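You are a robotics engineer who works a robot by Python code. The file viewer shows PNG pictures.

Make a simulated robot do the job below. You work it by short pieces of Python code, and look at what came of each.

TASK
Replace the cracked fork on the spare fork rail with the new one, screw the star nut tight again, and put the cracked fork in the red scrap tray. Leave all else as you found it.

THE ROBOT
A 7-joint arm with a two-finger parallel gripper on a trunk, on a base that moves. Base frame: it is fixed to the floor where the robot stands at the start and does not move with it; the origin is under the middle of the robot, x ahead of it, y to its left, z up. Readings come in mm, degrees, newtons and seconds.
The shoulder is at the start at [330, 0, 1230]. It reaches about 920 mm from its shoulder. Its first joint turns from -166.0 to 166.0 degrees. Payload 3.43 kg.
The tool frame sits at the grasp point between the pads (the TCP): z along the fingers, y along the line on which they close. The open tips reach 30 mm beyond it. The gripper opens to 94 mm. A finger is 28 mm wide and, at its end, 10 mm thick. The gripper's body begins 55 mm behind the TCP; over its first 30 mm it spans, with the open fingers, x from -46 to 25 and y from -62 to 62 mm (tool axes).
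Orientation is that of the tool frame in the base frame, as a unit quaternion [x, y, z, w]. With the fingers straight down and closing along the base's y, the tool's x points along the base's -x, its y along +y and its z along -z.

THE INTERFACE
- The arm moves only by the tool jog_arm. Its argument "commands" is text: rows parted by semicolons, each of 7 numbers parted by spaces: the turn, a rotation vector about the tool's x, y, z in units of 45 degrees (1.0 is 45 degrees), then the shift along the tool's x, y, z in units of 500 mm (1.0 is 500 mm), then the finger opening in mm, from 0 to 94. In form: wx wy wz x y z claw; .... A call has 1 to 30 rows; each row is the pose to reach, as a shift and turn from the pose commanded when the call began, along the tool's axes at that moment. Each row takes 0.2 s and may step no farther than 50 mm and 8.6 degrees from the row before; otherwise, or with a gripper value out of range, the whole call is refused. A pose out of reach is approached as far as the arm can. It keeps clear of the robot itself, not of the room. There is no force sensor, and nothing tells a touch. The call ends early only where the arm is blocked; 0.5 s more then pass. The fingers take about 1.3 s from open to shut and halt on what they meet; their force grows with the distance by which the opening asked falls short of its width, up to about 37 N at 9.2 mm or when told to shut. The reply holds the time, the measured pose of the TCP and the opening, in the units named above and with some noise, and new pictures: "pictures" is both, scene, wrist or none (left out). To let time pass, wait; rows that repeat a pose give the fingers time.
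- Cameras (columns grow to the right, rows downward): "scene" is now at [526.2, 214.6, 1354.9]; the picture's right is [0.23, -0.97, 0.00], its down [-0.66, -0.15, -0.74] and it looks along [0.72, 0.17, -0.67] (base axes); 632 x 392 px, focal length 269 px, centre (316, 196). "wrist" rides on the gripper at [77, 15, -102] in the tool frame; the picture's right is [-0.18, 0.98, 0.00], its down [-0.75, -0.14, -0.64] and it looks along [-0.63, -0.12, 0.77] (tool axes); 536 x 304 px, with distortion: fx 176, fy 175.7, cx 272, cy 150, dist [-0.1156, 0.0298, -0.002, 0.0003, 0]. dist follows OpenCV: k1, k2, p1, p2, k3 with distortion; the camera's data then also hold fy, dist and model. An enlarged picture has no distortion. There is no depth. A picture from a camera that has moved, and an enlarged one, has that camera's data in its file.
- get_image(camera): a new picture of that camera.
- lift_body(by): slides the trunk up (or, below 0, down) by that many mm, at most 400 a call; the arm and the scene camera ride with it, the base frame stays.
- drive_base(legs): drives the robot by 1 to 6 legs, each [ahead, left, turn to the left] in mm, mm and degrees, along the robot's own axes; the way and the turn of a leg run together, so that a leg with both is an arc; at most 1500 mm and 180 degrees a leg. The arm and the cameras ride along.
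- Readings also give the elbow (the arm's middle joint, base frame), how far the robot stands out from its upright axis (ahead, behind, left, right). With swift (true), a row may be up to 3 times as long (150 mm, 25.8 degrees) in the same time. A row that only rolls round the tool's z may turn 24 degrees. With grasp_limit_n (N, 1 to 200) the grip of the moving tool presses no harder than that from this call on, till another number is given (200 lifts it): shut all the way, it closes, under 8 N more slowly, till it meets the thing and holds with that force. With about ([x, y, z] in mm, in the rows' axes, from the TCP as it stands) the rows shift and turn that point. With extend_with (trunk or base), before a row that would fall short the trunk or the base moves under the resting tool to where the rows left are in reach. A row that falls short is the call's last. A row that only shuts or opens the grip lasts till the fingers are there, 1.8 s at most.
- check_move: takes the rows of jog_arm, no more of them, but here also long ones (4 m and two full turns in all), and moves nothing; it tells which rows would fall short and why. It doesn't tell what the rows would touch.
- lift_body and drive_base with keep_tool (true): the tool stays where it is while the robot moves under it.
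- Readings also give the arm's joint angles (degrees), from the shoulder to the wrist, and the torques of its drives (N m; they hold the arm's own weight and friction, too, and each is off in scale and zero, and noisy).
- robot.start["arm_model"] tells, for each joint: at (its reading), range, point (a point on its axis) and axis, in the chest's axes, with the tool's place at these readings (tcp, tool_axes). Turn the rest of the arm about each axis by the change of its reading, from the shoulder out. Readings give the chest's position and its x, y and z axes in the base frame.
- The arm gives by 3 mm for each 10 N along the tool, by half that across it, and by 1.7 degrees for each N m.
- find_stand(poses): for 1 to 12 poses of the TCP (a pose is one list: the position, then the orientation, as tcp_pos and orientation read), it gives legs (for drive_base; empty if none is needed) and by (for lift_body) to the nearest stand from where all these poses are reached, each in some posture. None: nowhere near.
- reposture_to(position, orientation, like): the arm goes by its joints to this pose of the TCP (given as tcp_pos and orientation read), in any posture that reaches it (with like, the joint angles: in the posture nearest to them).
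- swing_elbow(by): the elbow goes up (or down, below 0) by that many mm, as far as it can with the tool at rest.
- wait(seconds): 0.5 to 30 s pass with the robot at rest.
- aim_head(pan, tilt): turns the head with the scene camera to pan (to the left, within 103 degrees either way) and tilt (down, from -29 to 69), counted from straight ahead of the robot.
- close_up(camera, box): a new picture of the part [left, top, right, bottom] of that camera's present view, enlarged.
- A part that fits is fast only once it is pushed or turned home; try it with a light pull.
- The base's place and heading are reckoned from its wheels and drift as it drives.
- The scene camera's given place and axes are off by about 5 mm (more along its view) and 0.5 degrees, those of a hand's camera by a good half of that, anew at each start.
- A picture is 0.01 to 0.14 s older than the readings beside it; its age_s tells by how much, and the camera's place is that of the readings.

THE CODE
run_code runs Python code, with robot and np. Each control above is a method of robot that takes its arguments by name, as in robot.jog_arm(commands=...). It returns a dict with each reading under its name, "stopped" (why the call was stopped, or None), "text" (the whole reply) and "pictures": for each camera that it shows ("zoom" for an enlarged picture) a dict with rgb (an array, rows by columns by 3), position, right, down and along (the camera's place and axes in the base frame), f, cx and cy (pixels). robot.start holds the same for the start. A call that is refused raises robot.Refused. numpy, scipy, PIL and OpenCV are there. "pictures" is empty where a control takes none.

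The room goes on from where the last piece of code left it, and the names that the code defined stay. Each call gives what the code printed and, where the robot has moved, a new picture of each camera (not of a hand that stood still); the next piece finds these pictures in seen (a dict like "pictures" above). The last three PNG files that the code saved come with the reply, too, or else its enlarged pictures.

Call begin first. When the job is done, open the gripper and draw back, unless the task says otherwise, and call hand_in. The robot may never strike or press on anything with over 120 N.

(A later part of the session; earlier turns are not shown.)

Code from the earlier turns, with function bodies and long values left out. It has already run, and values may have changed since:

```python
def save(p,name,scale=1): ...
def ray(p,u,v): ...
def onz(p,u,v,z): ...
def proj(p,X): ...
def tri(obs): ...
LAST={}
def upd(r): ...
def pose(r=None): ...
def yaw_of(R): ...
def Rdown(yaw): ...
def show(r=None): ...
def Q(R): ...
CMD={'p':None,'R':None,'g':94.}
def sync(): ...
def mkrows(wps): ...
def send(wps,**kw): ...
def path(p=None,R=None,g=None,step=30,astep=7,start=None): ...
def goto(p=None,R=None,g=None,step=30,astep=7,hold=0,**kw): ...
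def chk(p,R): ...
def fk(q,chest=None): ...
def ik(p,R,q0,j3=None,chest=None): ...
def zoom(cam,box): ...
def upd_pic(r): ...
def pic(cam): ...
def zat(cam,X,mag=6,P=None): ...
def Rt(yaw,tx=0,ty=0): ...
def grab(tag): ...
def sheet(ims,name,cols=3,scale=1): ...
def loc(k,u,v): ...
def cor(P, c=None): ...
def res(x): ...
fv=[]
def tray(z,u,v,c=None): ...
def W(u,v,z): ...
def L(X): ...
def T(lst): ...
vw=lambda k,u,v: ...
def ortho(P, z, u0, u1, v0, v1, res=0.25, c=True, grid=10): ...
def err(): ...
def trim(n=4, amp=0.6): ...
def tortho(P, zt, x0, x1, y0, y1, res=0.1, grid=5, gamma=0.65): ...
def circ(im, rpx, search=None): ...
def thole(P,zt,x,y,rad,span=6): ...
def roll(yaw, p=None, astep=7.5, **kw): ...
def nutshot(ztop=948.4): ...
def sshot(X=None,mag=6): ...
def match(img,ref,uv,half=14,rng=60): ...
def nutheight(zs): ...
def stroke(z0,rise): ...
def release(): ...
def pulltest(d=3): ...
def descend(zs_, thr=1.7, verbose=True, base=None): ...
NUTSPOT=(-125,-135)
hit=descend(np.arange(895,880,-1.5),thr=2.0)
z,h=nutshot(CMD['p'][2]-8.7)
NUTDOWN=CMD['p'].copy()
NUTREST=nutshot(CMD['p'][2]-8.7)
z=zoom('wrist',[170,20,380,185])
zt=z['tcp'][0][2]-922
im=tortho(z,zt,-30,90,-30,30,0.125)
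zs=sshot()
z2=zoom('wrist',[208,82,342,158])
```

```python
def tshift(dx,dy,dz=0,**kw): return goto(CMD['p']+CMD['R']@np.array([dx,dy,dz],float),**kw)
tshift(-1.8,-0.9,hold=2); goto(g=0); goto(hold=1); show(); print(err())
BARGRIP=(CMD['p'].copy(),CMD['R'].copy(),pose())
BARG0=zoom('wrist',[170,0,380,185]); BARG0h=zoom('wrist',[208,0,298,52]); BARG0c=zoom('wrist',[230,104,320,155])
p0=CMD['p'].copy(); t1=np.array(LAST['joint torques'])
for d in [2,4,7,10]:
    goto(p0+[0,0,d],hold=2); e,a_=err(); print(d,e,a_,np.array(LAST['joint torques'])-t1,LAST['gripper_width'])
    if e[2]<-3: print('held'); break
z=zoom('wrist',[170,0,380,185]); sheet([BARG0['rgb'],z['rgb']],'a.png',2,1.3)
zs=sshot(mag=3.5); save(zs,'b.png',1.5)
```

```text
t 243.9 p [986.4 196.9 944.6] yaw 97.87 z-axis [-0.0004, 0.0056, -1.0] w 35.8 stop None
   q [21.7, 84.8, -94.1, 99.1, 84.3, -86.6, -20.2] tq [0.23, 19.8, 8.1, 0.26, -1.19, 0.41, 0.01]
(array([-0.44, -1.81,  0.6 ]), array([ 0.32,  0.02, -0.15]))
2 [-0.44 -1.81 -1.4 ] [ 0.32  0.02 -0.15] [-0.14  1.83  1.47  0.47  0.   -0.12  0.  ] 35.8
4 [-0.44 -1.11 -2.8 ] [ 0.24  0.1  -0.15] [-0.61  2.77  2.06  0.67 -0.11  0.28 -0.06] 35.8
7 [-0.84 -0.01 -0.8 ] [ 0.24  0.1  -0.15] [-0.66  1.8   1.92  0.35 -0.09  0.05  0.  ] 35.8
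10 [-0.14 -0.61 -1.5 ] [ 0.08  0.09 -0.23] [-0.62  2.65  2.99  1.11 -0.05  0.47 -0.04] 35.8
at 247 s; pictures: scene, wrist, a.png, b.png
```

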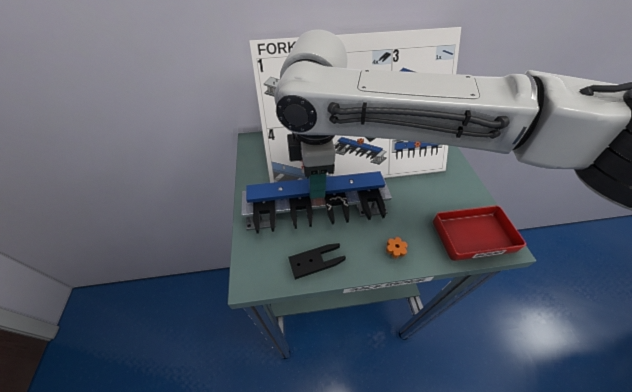

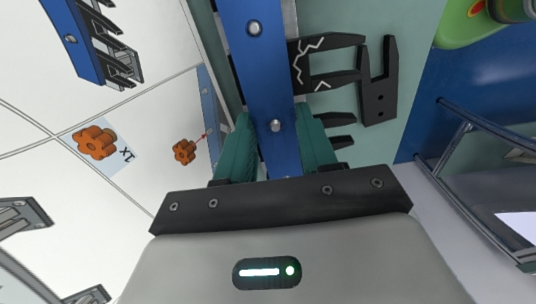

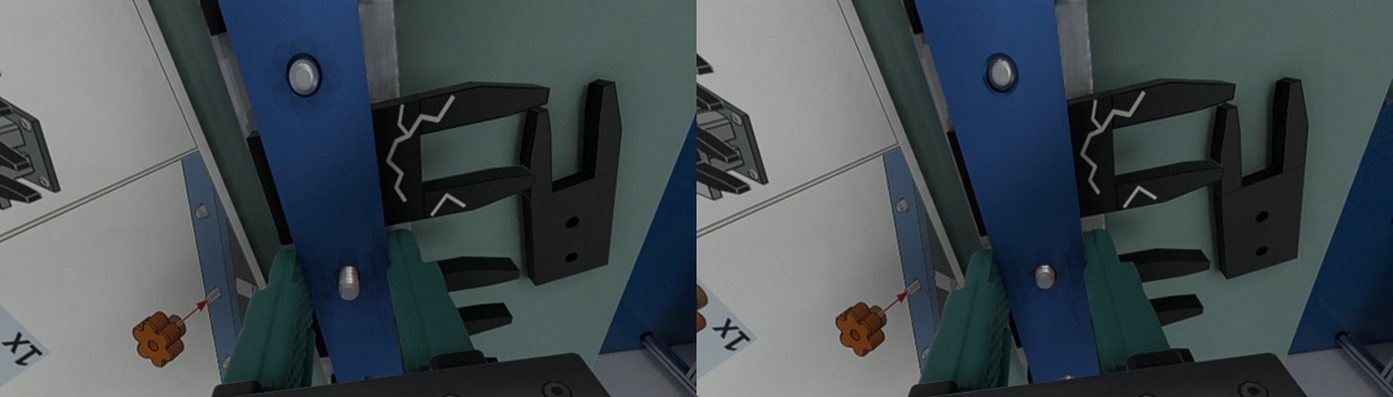

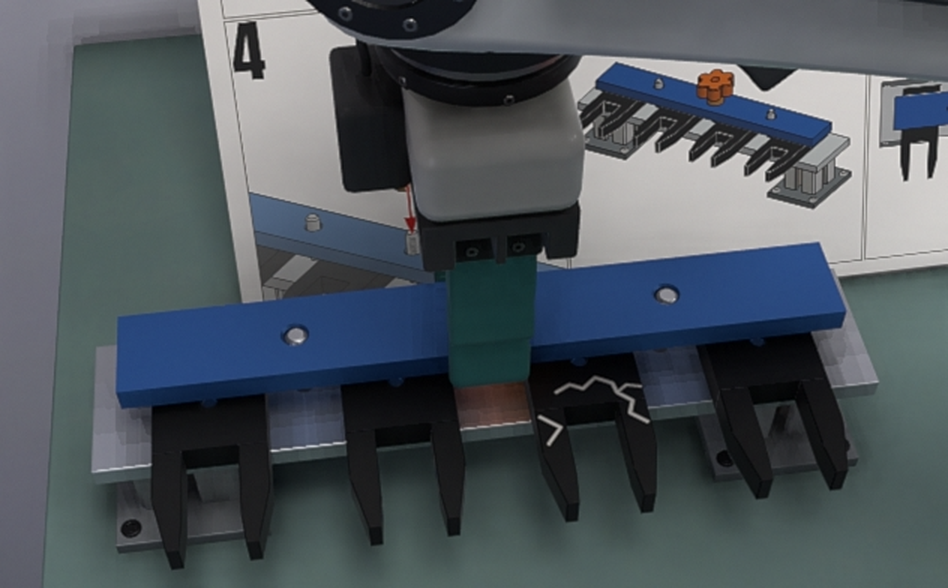

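```python
BARREF={}
for d in [14,18,22,26,32]:
    goto(p0+[0,0,d],hold=2); e,a_=err(); print(d,e,a_,np.array(LAST['joint torques'])-t1,LAST['gripper_width'])
    BARREF[d]=(zoom('wrist',[208,0,298,52]),zoom('wrist',[230,104,320,155]))
    if e[2]<-3.5: print('held'); break
else:
    goto(p0+[0,0,60],step=10,hold=1)
    BARH=zoom('wrist',[170,0,380,185])
    goto(W(-3,-305,1005),step=15,hold=2); show()
sheet([BARG0h['rgb'],BARG0c['rgb']]+[x['rgb'] for d in (14,22,32) for x in BARREF[d]],'a.png',2)
```

```text
14 [-1.34  0.19 -0.7 ] [ 0.15  0.17 -0.23] [ 0.69  2.3   2.39 -0.05 -0.1   0.12 -0.03] 35.8
18 [ 0.16 -0.31  0.  ] [ 0.32  0.02 -0.15] [-0.11  1.44  1.69  0.5   0.18 -0.23  0.01] 35.8
22 [ 0.46 -1.51  0.6 ] [ 0.16  0.01 -0.15] [ 0.42  2.09  1.85  0.18  0.02 -0.02 -0.07] 35.8
26 [ 0.16 -0.71  0.  ] [ 0.25 -0.06 -0.15] [-0.34  1.55  1.36  0.64  0.14 -0.19 -0.05] 35.8
32 [ 0.56 -0.61  0.2 ] [ 0.32  0.02 -0.15] [-0.43  2.44  1.67  0.21  0.16 -0.27 -0.08] 35.8
t 256.3 p [1025.9 -107.6 1005.6] yaw 97.87 z-axis [-0.0004, 0.0056, -1.0] w 35.8 stop None
   q [51.4, 84.9, -86.1, 96.3, 85.5, -94.3, -53.2] tq [-0.13, 22.74, 10.53, 0.77, -0.98, 0.15, 0.02]
at 256 s; pictures: scene, wrist, a.png
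```

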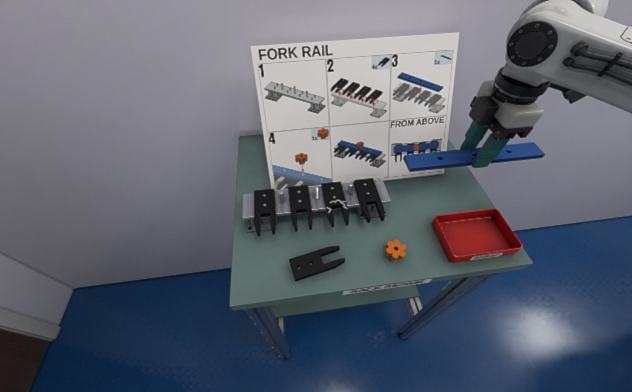

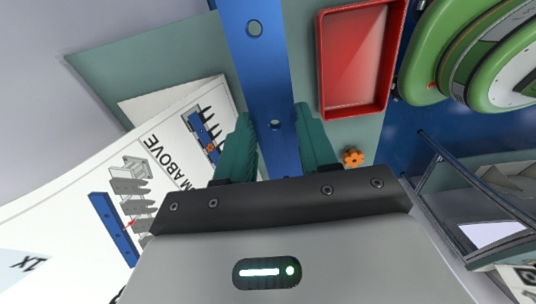

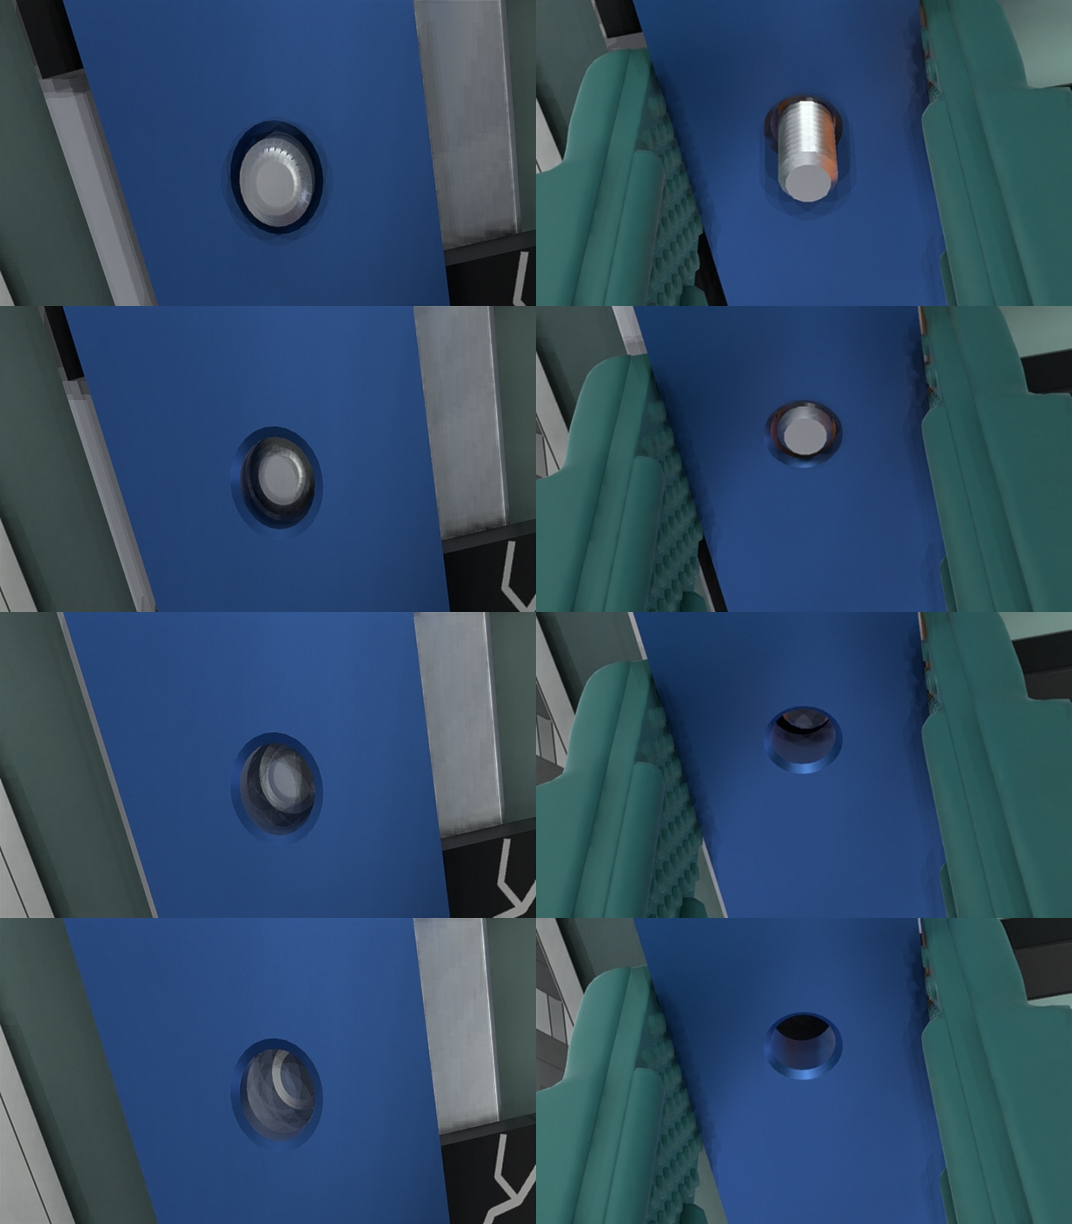

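```python
BARSPOT=(-3,-303)
goto(W(*BARSPOT,930),step=15,hold=1); zs=zat('scene',W(*BARSPOT,880),3); save(zs,'a.png',1.5)
goto(W(*BARSPOT,895),step=8,hold=1)
hit=descend(np.arange(889,877,-1.5),thr=2.2,base=0); print(hit); show()
zs=zat('scene',W(*BARSPOT,860),3); save(zs,'b.png',1.5)
```

```text
z 889.0 e [ 1.2  -1.64 -0.4 ] ang [ 0.32  0.02 -0.15] tq [22.93  9.79  2.37 -1.08  0.15]
z 887.5 e [ 1.1  -1.44 -1.6 ] ang [ 0.32  0.02 -0.15] tq [22.81  9.35  2.02 -1.04  0.17]
z 886.0 e [ 1.1   0.46 -0.6 ] ang [ 0.32  0.02 -0.15] tq [22.26  9.58  1.9  -0.96  0.17]
z 884.5 e [ 1.3  -0.64 -0.7 ] ang [ 0.32  0.02 -0.15] tq [22.15  9.52  1.79 -0.98  0.16]
z 883.0 e [-0.3  -1.14  0.4 ] ang [ 0.32  0.02 -0.15] tq [22.42  9.83  2.02 -1.01  0.19]
z 881.5 e [-0.   -1.14  1.5 ] ang [ 0.32  0.02 -0.15] tq [20.71  9.14  2.3  -1.04  0.37]
z 880.0 e [ 0.2  -1.34  3.  ] ang [0.32 0.02 0.01] tq [19.78  6.75  0.28 -1.03  0.02]
True
t 264.2 p [1025.7 -105.   883. ] yaw 98.03 z-axis [-0.0004, 0.0056, -1.0] w 35.8 stop None
   q [50.2, 78.3, -97.9, 91.9, 78.2, -82.5, -54.6] tq [1.2, 19.78, 6.75, 0.28, -1.03, 0.02, -0.15]
at 264 s; pictures: scene, wrist, a.png, b.png
```

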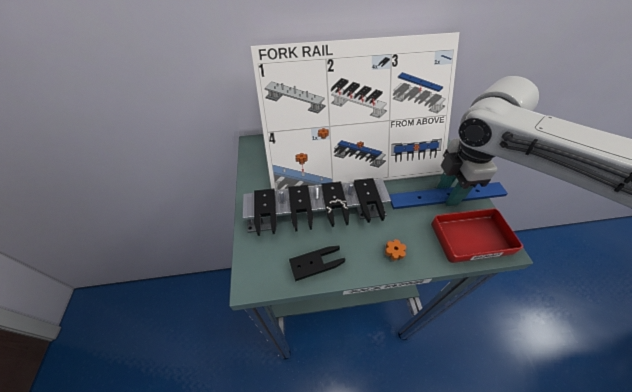

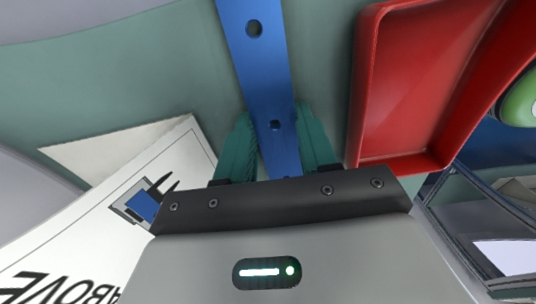

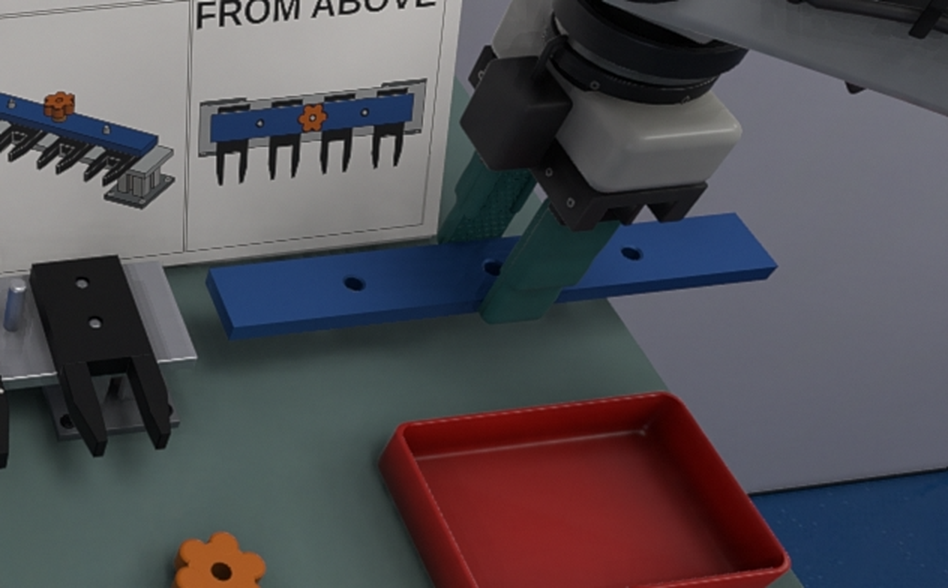

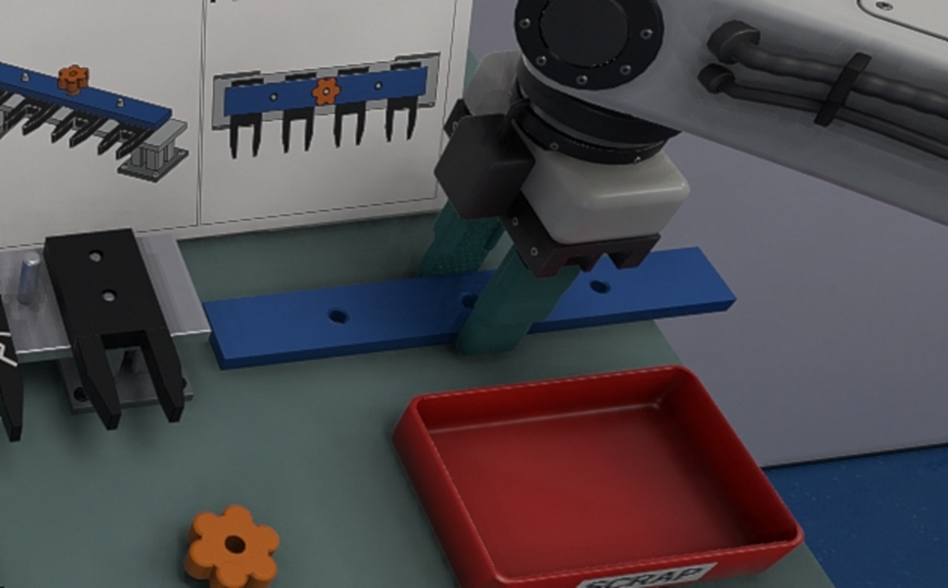

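```python
goto(W(*BARSPOT,882.5),hold=1); goto(g=52); goto(hold=1)
BARREST=zoom('wrist',[170,0,380,185])
goto(W(*BARSPOT,920),step=8); goto(W(*BARSPOT,1010))
goto(W(-10,-100,1010)); roll(8.02,W(10,-35,985),hold=2); show()
FV=[zat('wrist',W(-15,-35,912),2.5)]
goto(W(60,-35,985),hold=2); FV.append(zat('wrist',W(-15,-35,912),2.5)); 
sheet([f['rgb'] for f in FV],'a.png',2,1.4)
sheet([ortho(f,911.5,-85,40,-90,20,0.2) for f in FV],'b.png',2)
```

```text
t 273.5 p [1001.3  163.5  985.5] yaw 7.80 z-axis [0.0061, -0.0016, -1.0] w 51.8 stop None
   q [25.2, 83.2, -88.5, 99.3, 83.2, -92.6, 65.9] tq [0.45, 20.32, 8.57, 2.13, -0.95, 0.31, -0.11]
at 274 s; pictures: scene, wrist, a.png, b.png
```

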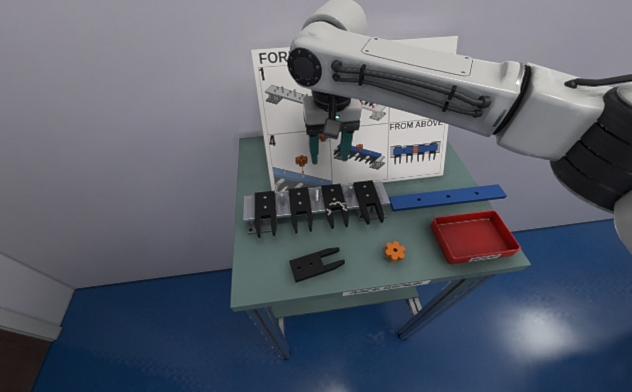

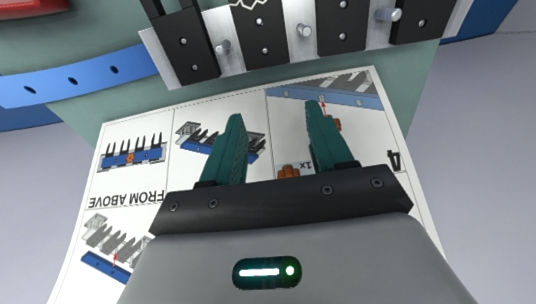

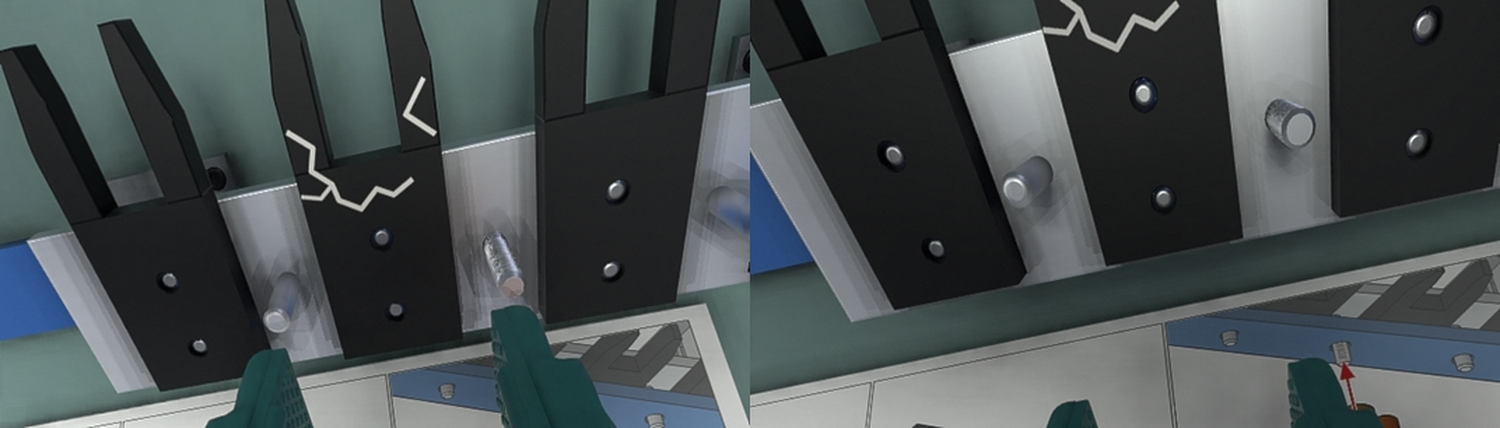

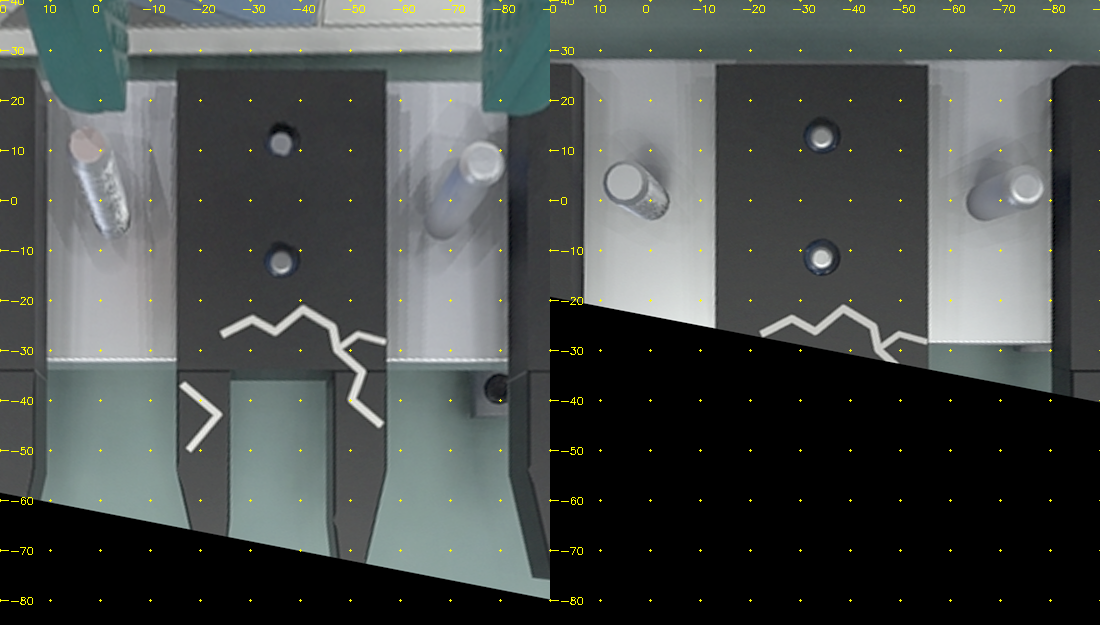

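```python
FU=-24
goto(W(FU,-35,985),g=52,hold=1); goto(W(FU,-35,950),step=10,hold=2); print(err())
z=zoom('wrist',[190,70,360,190]); zt=z['tcp'][0][2]-911.5
save({'rgb':tortho(z,zt,-60,30,-45,45,0.125)},'a.png'); print(thole(z,zt,-12,0,3.5,4),thole(z,zt,-36,0,3.5,4))
save(z,'b.png',2)
```

```text
(array([ 1.48, -0.99,  0.  ]), array([ 0.01, -0.11,  0.13]))
(np.float64(-12.0), np.float64(0.8), np.float64(3.9), 0.34) (np.float64(-37.4), np.float64(0.5), np.float64(3.1), 0.38)
at 277 s; pictures: scene, wrist, a.png, b.png
```

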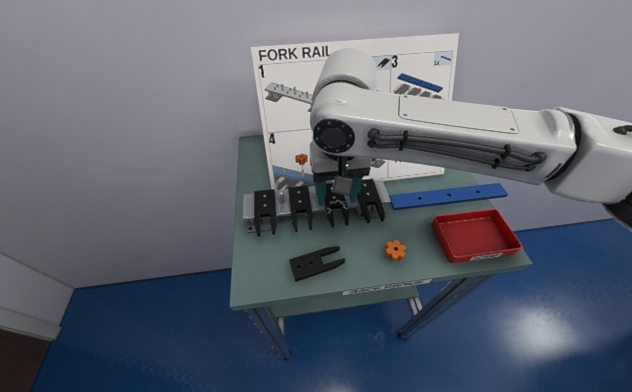

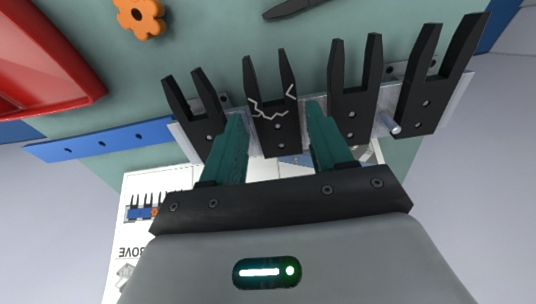

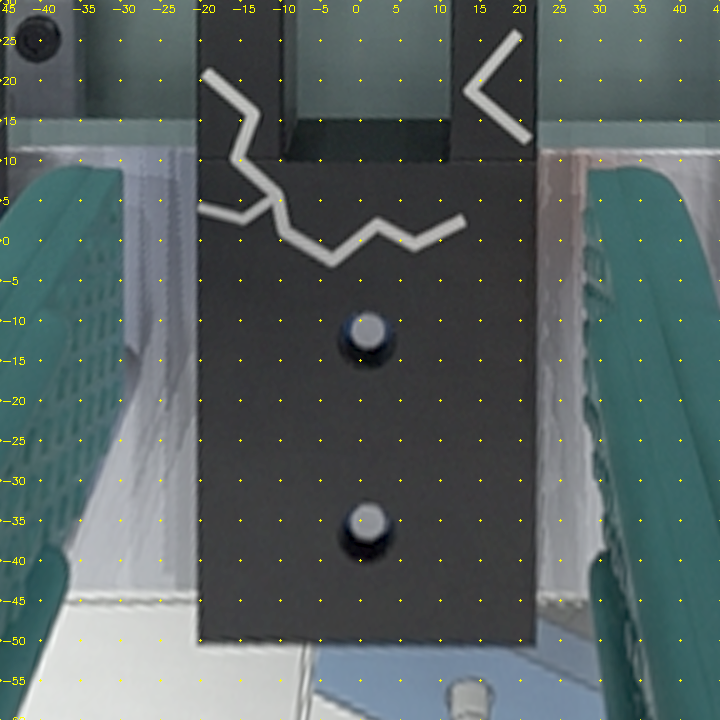

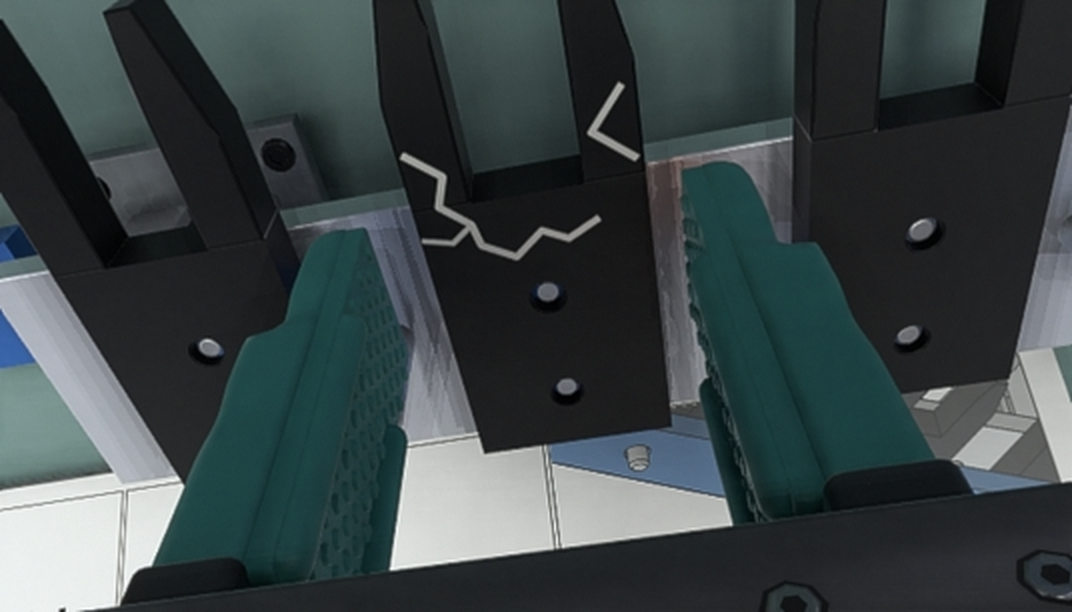

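```python
tshift(0,1.2,hold=1); p=CMD['p'].copy(); goto([p[0],p[1],936],step=5,hold=1); hit=descend([934,932.5],thr=2,base=0); print(hit)
FBOX=[190,70,360,190]
FPRE=zoom('wrist',FBOX)
goto(g=0); goto(hold=1); show(); print(err())
FGRIP=(CMD['p'].copy(),CMD['R'].copy(),pose())
FREF={0:(zoom('wrist',FBOX),zoom('wrist',[230,95,320,170]),pic('wrist'))}
p0=CMD['p'].copy(); t1=np.array(LAST['joint torques'])
for d in [3,6,9,13,17]:
    goto(p0+[0,0,d],hold=2); e,a_=err(); print(d,e,a_,np.array(LAST['joint torques'])-t1,LAST['gripper_width'])
    FREF[d]=(zoom('wrist',FBOX),zoom('wrist',[230,95,320,170]),pic('wrist'))
    if e[2]<-3.8: print('held'); break
sheet([FREF[d][0]['rgb'] for d in FREF],'a.png',2,1.3)
zs=zat('scene',W(-20,-35,920),5); save(zs,'b.png',1.5)
```

```text
z 934.0 e [-0.55  0.22 -0.1 ] ang [-0.11 -0.12  0.13] tq [19.3   8.59  1.98 -0.84  0.18]
z 932.5 e [0.75 1.52 0.9 ] ang [-0.11 -0.12  0.13] tq [19.64  8.45  2.43 -0.89  0.19]
False
t 281.6 p [966.6 159.4 933.1] yaw 8.15 z-axis [0.002, 0.0001, -1.0] w 41.2 stop None
   q [28.4, 78.8, -93.2, 105.9, 78.2, -90.0, 69.7] tq [0.04, 19.35, 9.07, 1.42, -0.87, 0.29, 0.01]
(array([-0.55, -0.58,  0.6 ]), array([ 0.01, -0.11,  0.13]))
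3 [ 0.65 -0.38 -0.2 ] [-0.11 -0.01  0.13] [ 0.35  0.89  0.27  0.09 -0.11  0.06 -0.11] 41.2
6 [-0.25 -0.48  0.9 ] [-0.11 -0.12  0.13] [-0.11  0.69 -0.11 -0.15 -0.04 -0.09 -0.01] 41.2
9 [ 1.45 -0.58  0.5 ] [-0.11 -0.01  0.12] [ 0.41  0.86  0.16  0.84 -0.13 -0.13  0.  ] 41.2
13 [-0.15 -0.28  0.4 ] [ 0.01 -0.11  0.13] [-0.32  0.   -0.12  0.73 -0.05 -0.1   0.04] 41.2
17 [0.85 0.22 1.1 ] [-0.11 -0.12  0.13] [ 0.52  0.9   0.53  0.52 -0.05 -0.16 -0.13] 41.2
at 285 s; pictures: scene, wrist, a.png, b.png
```

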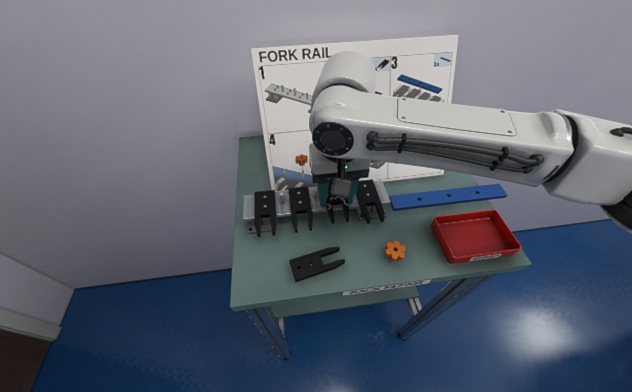

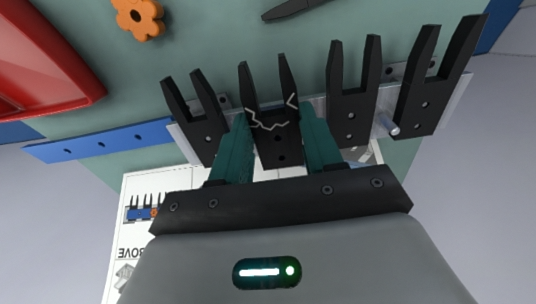

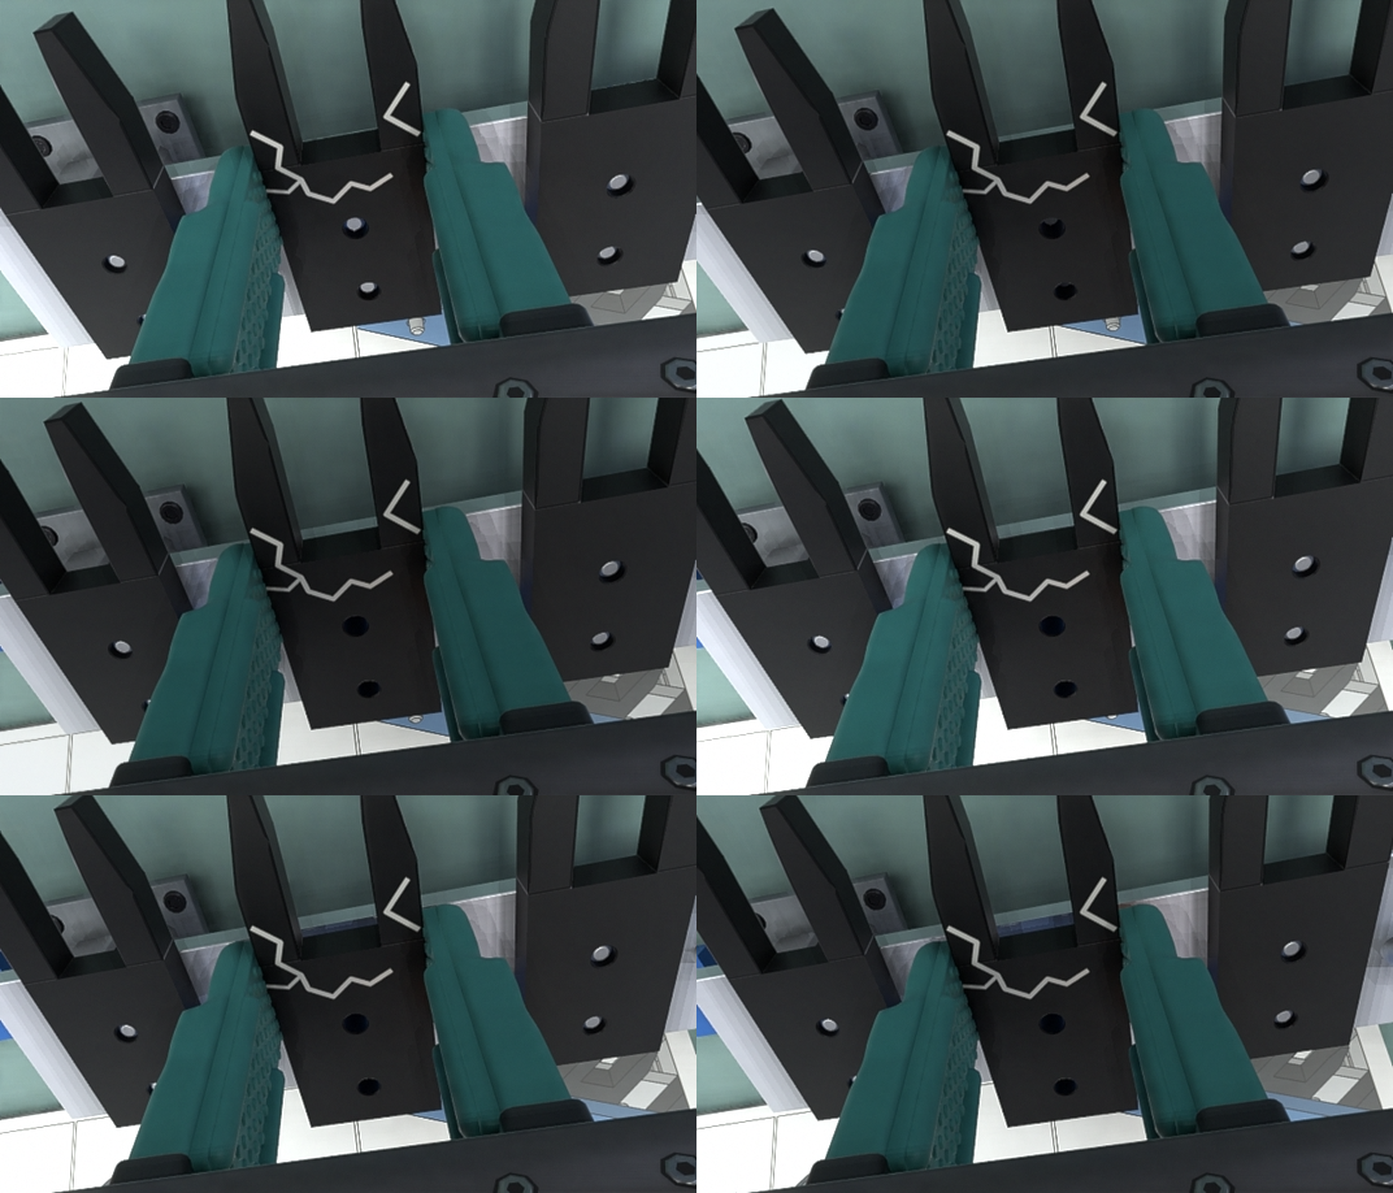

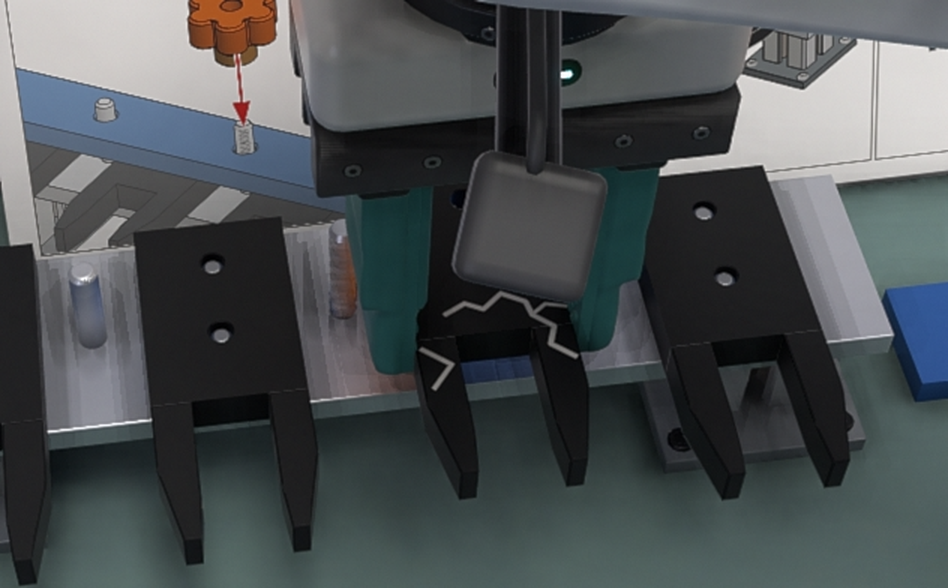

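```python
goto(p0+[0,0,70],step=12,hold=1)
goto(W(-70,-170,1005)); roll(98.02,W(-114,-302,1000),hold=1); goto(W(-114,-302,945),step=15,hold=2); show()
P=pic('wrist'); TR=zoom('wrist',[130,0,430,200])
sheet([ortho(TR,852,-180,-40,-390,-220,0.25),ortho(TR,878,-180,-40,-390,-220,0.25)],'a.png',2)
zs=zat('scene',W(-114,-302,870),4); save(zs,'b.png',1.5)
```

```text
t 292.0 p [ 915.9 -118.7  944.6] yaw 97.95 z-axis [0.0056, 0.0004, -1.0] w 41.2 stop None
   q [67.2, 81.3, -96.3, 120.1, 79.1, -88.7, -44.5] tq [-0.17, 17.21, 8.78, 1.76, -1.01, 0.24, -0.12]
at 292 s; pictures: scene, wrist, a.png, b.png
```

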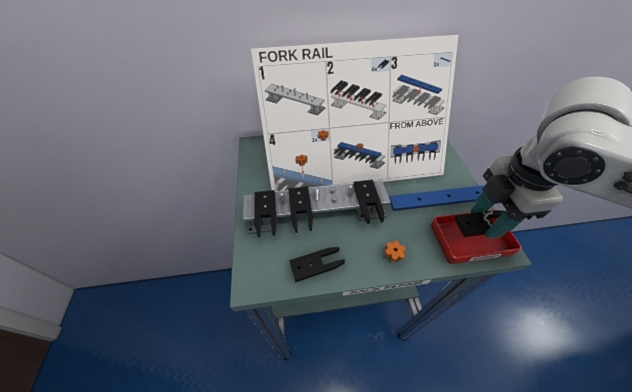

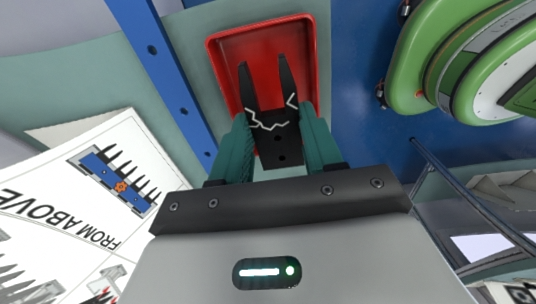

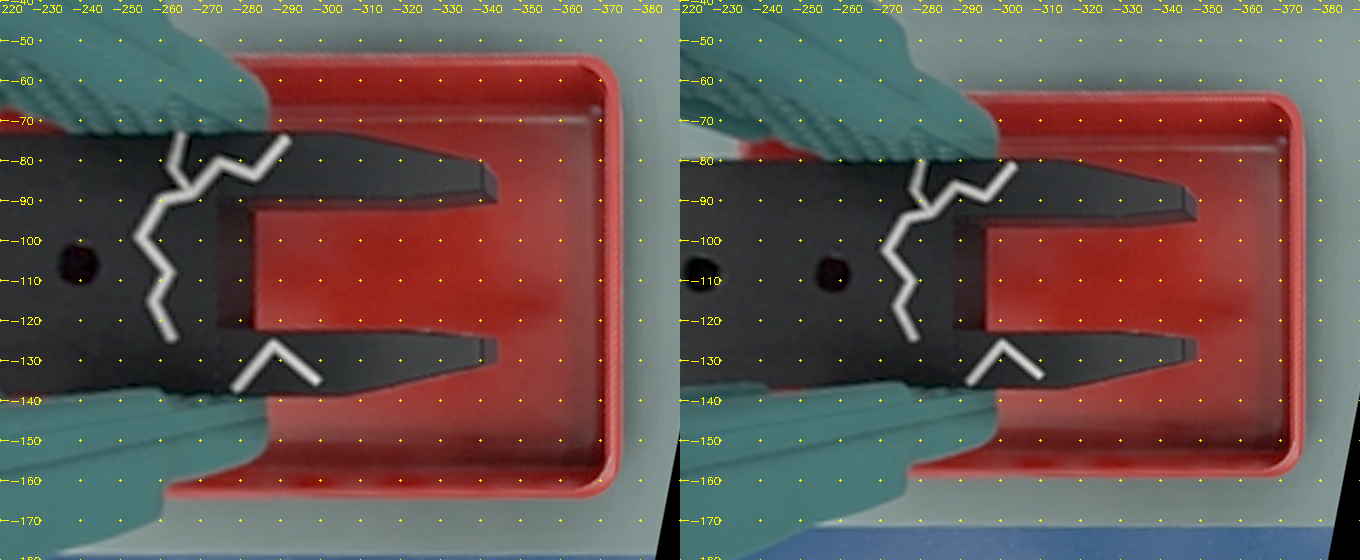

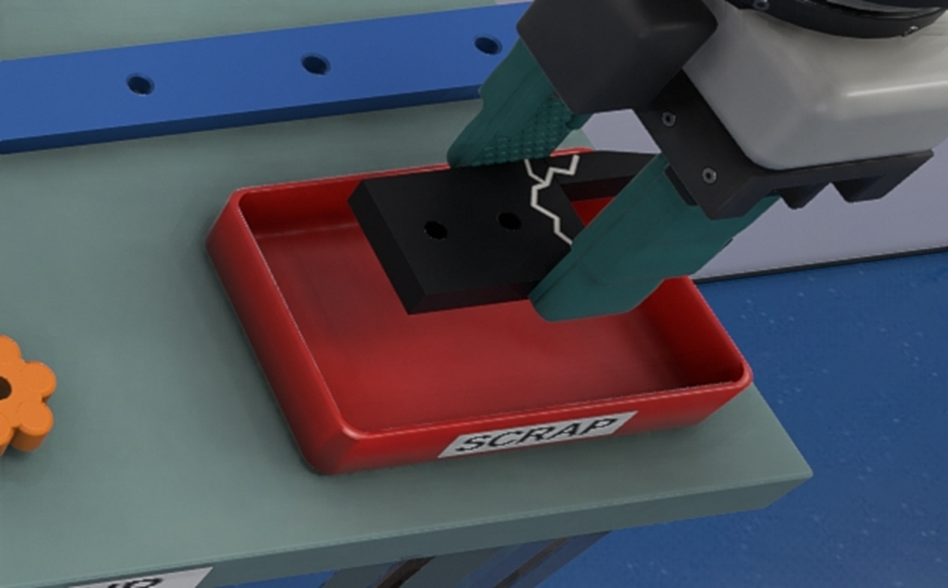

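```python
goto(W(-111,-304,925),step=10,hold=1); goto(W(-111,-304,896),step=6,hold=1)
hit=descend(np.arange(891,880,-1.5),thr=2.0,base=0.3); print(hit); show()
if hit:
    goto(CMD['p']+[0,0,1.5],hold=1); goto(g=48); goto(hold=1)
    goto(W(-111,-304,930),step=6); goto(W(-111,-304,1000),step=20,hold=1)
    goto(W(-115,-100,1000)); goto(W(-118,10,985),hold=2)
zs=zat('scene',W(-114,-302,870),4); save(zs,'b.png',1.5)
NF=zat('wrist',W(-122,10,862),3); save(NF,'a.png',2)
save({'rgb':ortho(NF,862,-165,-75,-55,75,0.15)},'c.png')
```

```text
z 891.0 e [ 0.6   0.11 -1.3 ] ang [ 0.02 -0.32 -0.07] tq [17.56  7.9   2.02 -0.98  0.22]
z 889.5 e [-0.6  -1.19 -1.2 ] ang [ 0.02 -0.32 -0.07] tq [17.24  8.47  2.3  -0.98  0.24]
z 888.0 e [ 0.2  -1.29 -1.  ] ang [ 0.1  -0.24 -0.07] tq [17.12  8.97  2.38 -0.8   0.24]
z 886.5 e [ 0.4  -1.29  0.4 ] ang [ 0.17 -0.15 -0.07] tq [17.32  8.01  1.99 -0.79  0.23]
z 885.0 e [ 0.5  -1.29  1.9 ] ang [ 0.09 -0.08 -0.15] tq [16.07  6.56  1.78 -0.82  0.38]
z 883.5 e [ 0.5  -1.29  3.3 ] ang [ 0.09 -0.08 -0.15] tq [15.88  6.33  1.72 -0.73  0.44]
True
t 298.9 p [ 919.2 -121.   886.8] yaw 97.87 z-axis [0.0013, 0.0015, -1.0] w 41.2 stop None
   q [66.6, 76.4, -101.8, 116.1, 72.6, -85.5, -46.4] tq [0.24, 15.88, 6.33, 1.72, -0.73, 0.44, 0.06]
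at 307 s; pictures: scene, wrist, b.png, a.png, c.png
```

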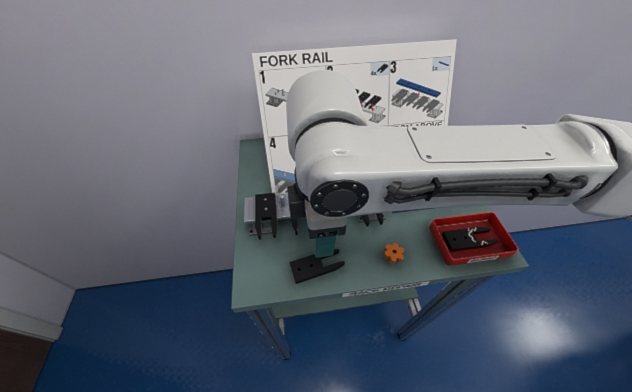

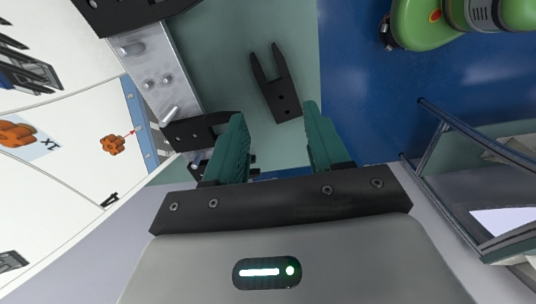

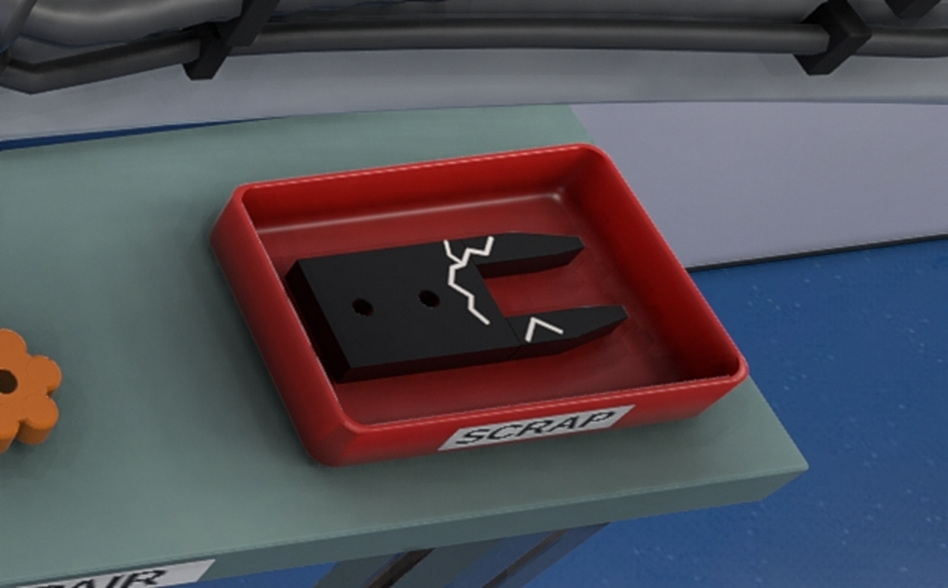

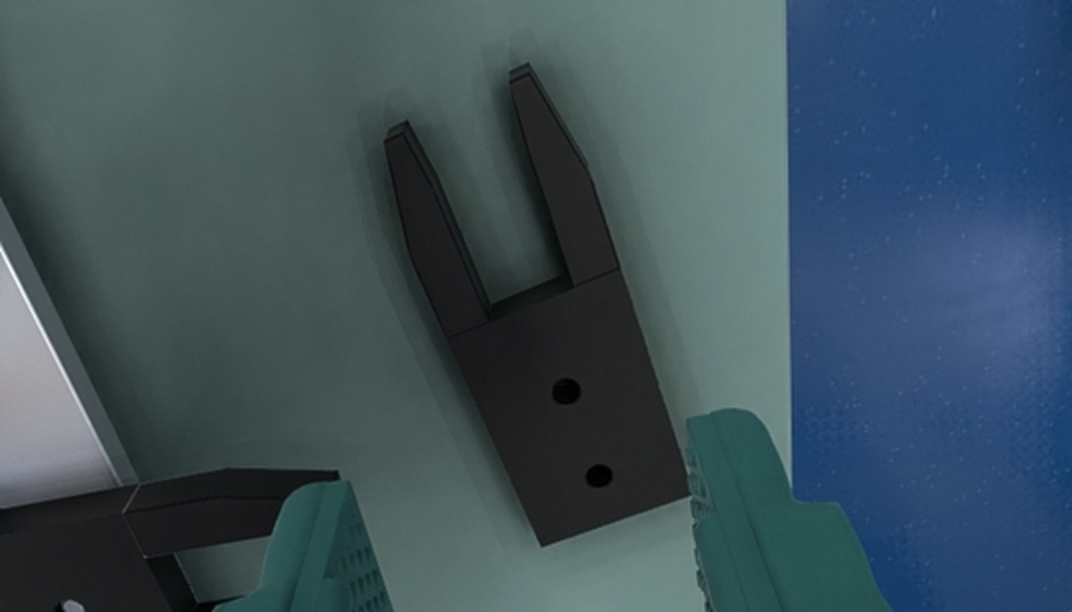

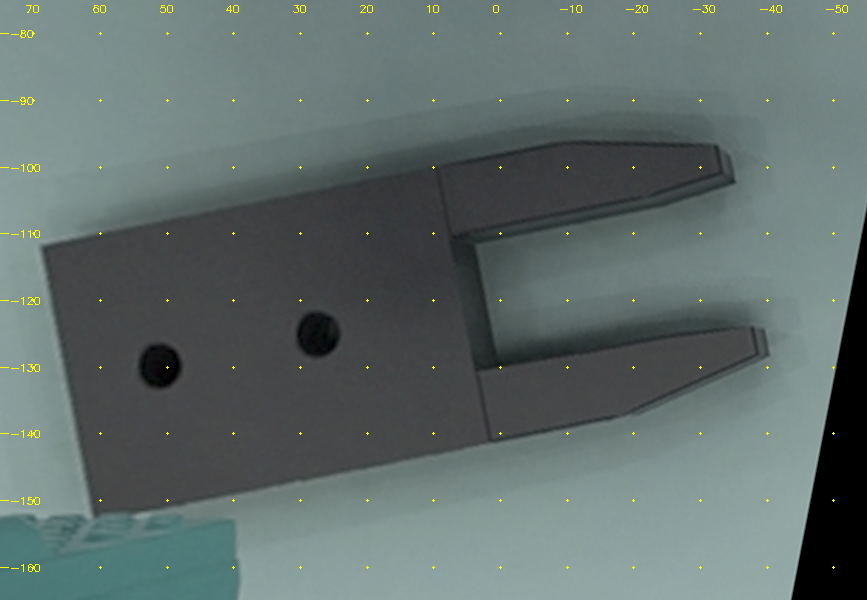

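```python
for (u,v) in [(415,160),(408,238),(372,250),(362,340),(327,483),(303,495),(612,125),(632,202),(662,205),(680,290),(718,432),(740,440)]:
    o,d=tray(fv[2],u/2,v/2); print((u,v),[(o+d*(x-o[0])/d[0]).round(1) for x in (12,14)])
```

```text
(415, 160) [array([ 12. , -16.4,  24.1]), array([ 14. , -15.6,  20. ])]
(408, 238) [array([ 12. , -15.7,   1.2]), array([ 14. , -14.9,  -2.1])]
(372, 250) [array([ 12. , -20.7,  -0.4]), array([ 14. , -19.7,  -3.6])]
(362, 340) [array([ 12. , -19.7, -20.2]), array([ 14. , -18.8, -22.8])]
(327, 483) [array([ 12. , -20.6, -42.9]), array([ 14. , -19.6, -44.8])]
(303, 495) [array([ 12. , -22.9, -44.1]), array([ 14. , -21.9, -46. ])]
(612, 125) [array([12. , 14.9, 24. ]), array([14. , 14.7, 20. ])]
(632, 202) [array([12. , 15.3,  0.7]), array([14. , 15.1, -2.6])]
(662, 205) [array([12. , 19.1, -1.3]), array([14. , 18.8, -4.5])]
(680, 290) [array([ 12. ,  18.5, -20.2]), array([ 14. ,  18.2, -22.9])]
(718, 432) [array([ 12. ,  18.6, -43.4]), array([ 14. ,  18.3, -45.3])]
(740, 440) [array([ 12. ,  20.4, -44.8]), array([ 14. ,  20. , -46.7])]
at 307 s; pictures: none, as the robot has not moved
```

```python
roll(109.3,W(-122.6,15.5,960),hold=1); goto(g=50,hold=2); print(err())
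z=zoom('wrist',[170,40,370,190]); zt=z['tcp'][0][2]-862
print(thole(z,zt,-12,0,3.4,4),thole(z,zt,-36,0,3.4,4))
save({'rgb':tortho(z,z['tcp'][0][2]-911.5,-50,50,-70,40,0.15)},'a.png')
goto(W(-122.6,15.5,905),step=8,hold=2); print(err())
z=zoom('wrist',FBOX); zt=z['tcp'][0][2]-862
print(thole(z,zt,-12,0,3.4,4),thole(z,zt,-36,0,3.4,4))
save({'rgb':tortho(z,zt,-60,30,-45,45,0.125)},'b.png'); save(z,'c.png',2)
```

```text
(array([ 1.46, -0.84,  0.1 ]), array([ 0.16,  0.03, -0.18]))
(np.float64(-13.4), np.float64(-0.6), np.float64(3.1), 0.84) (np.float64(-37.6), np.float64(-0.6), np.float64(3.0), 0.76)
(array([ 0.46, -1.14, -0.7 ]), array([ 0.16,  0.03, -0.18]))
(np.float64(-14.5), np.float64(-1.8), np.float64(3.2), 0.84) (np.float64(-38.4), np.float64(-1.8), np.float64(3.1), 0.87)
at 311 s; pictures: scene, wrist, a.png, b.png, c.png
```

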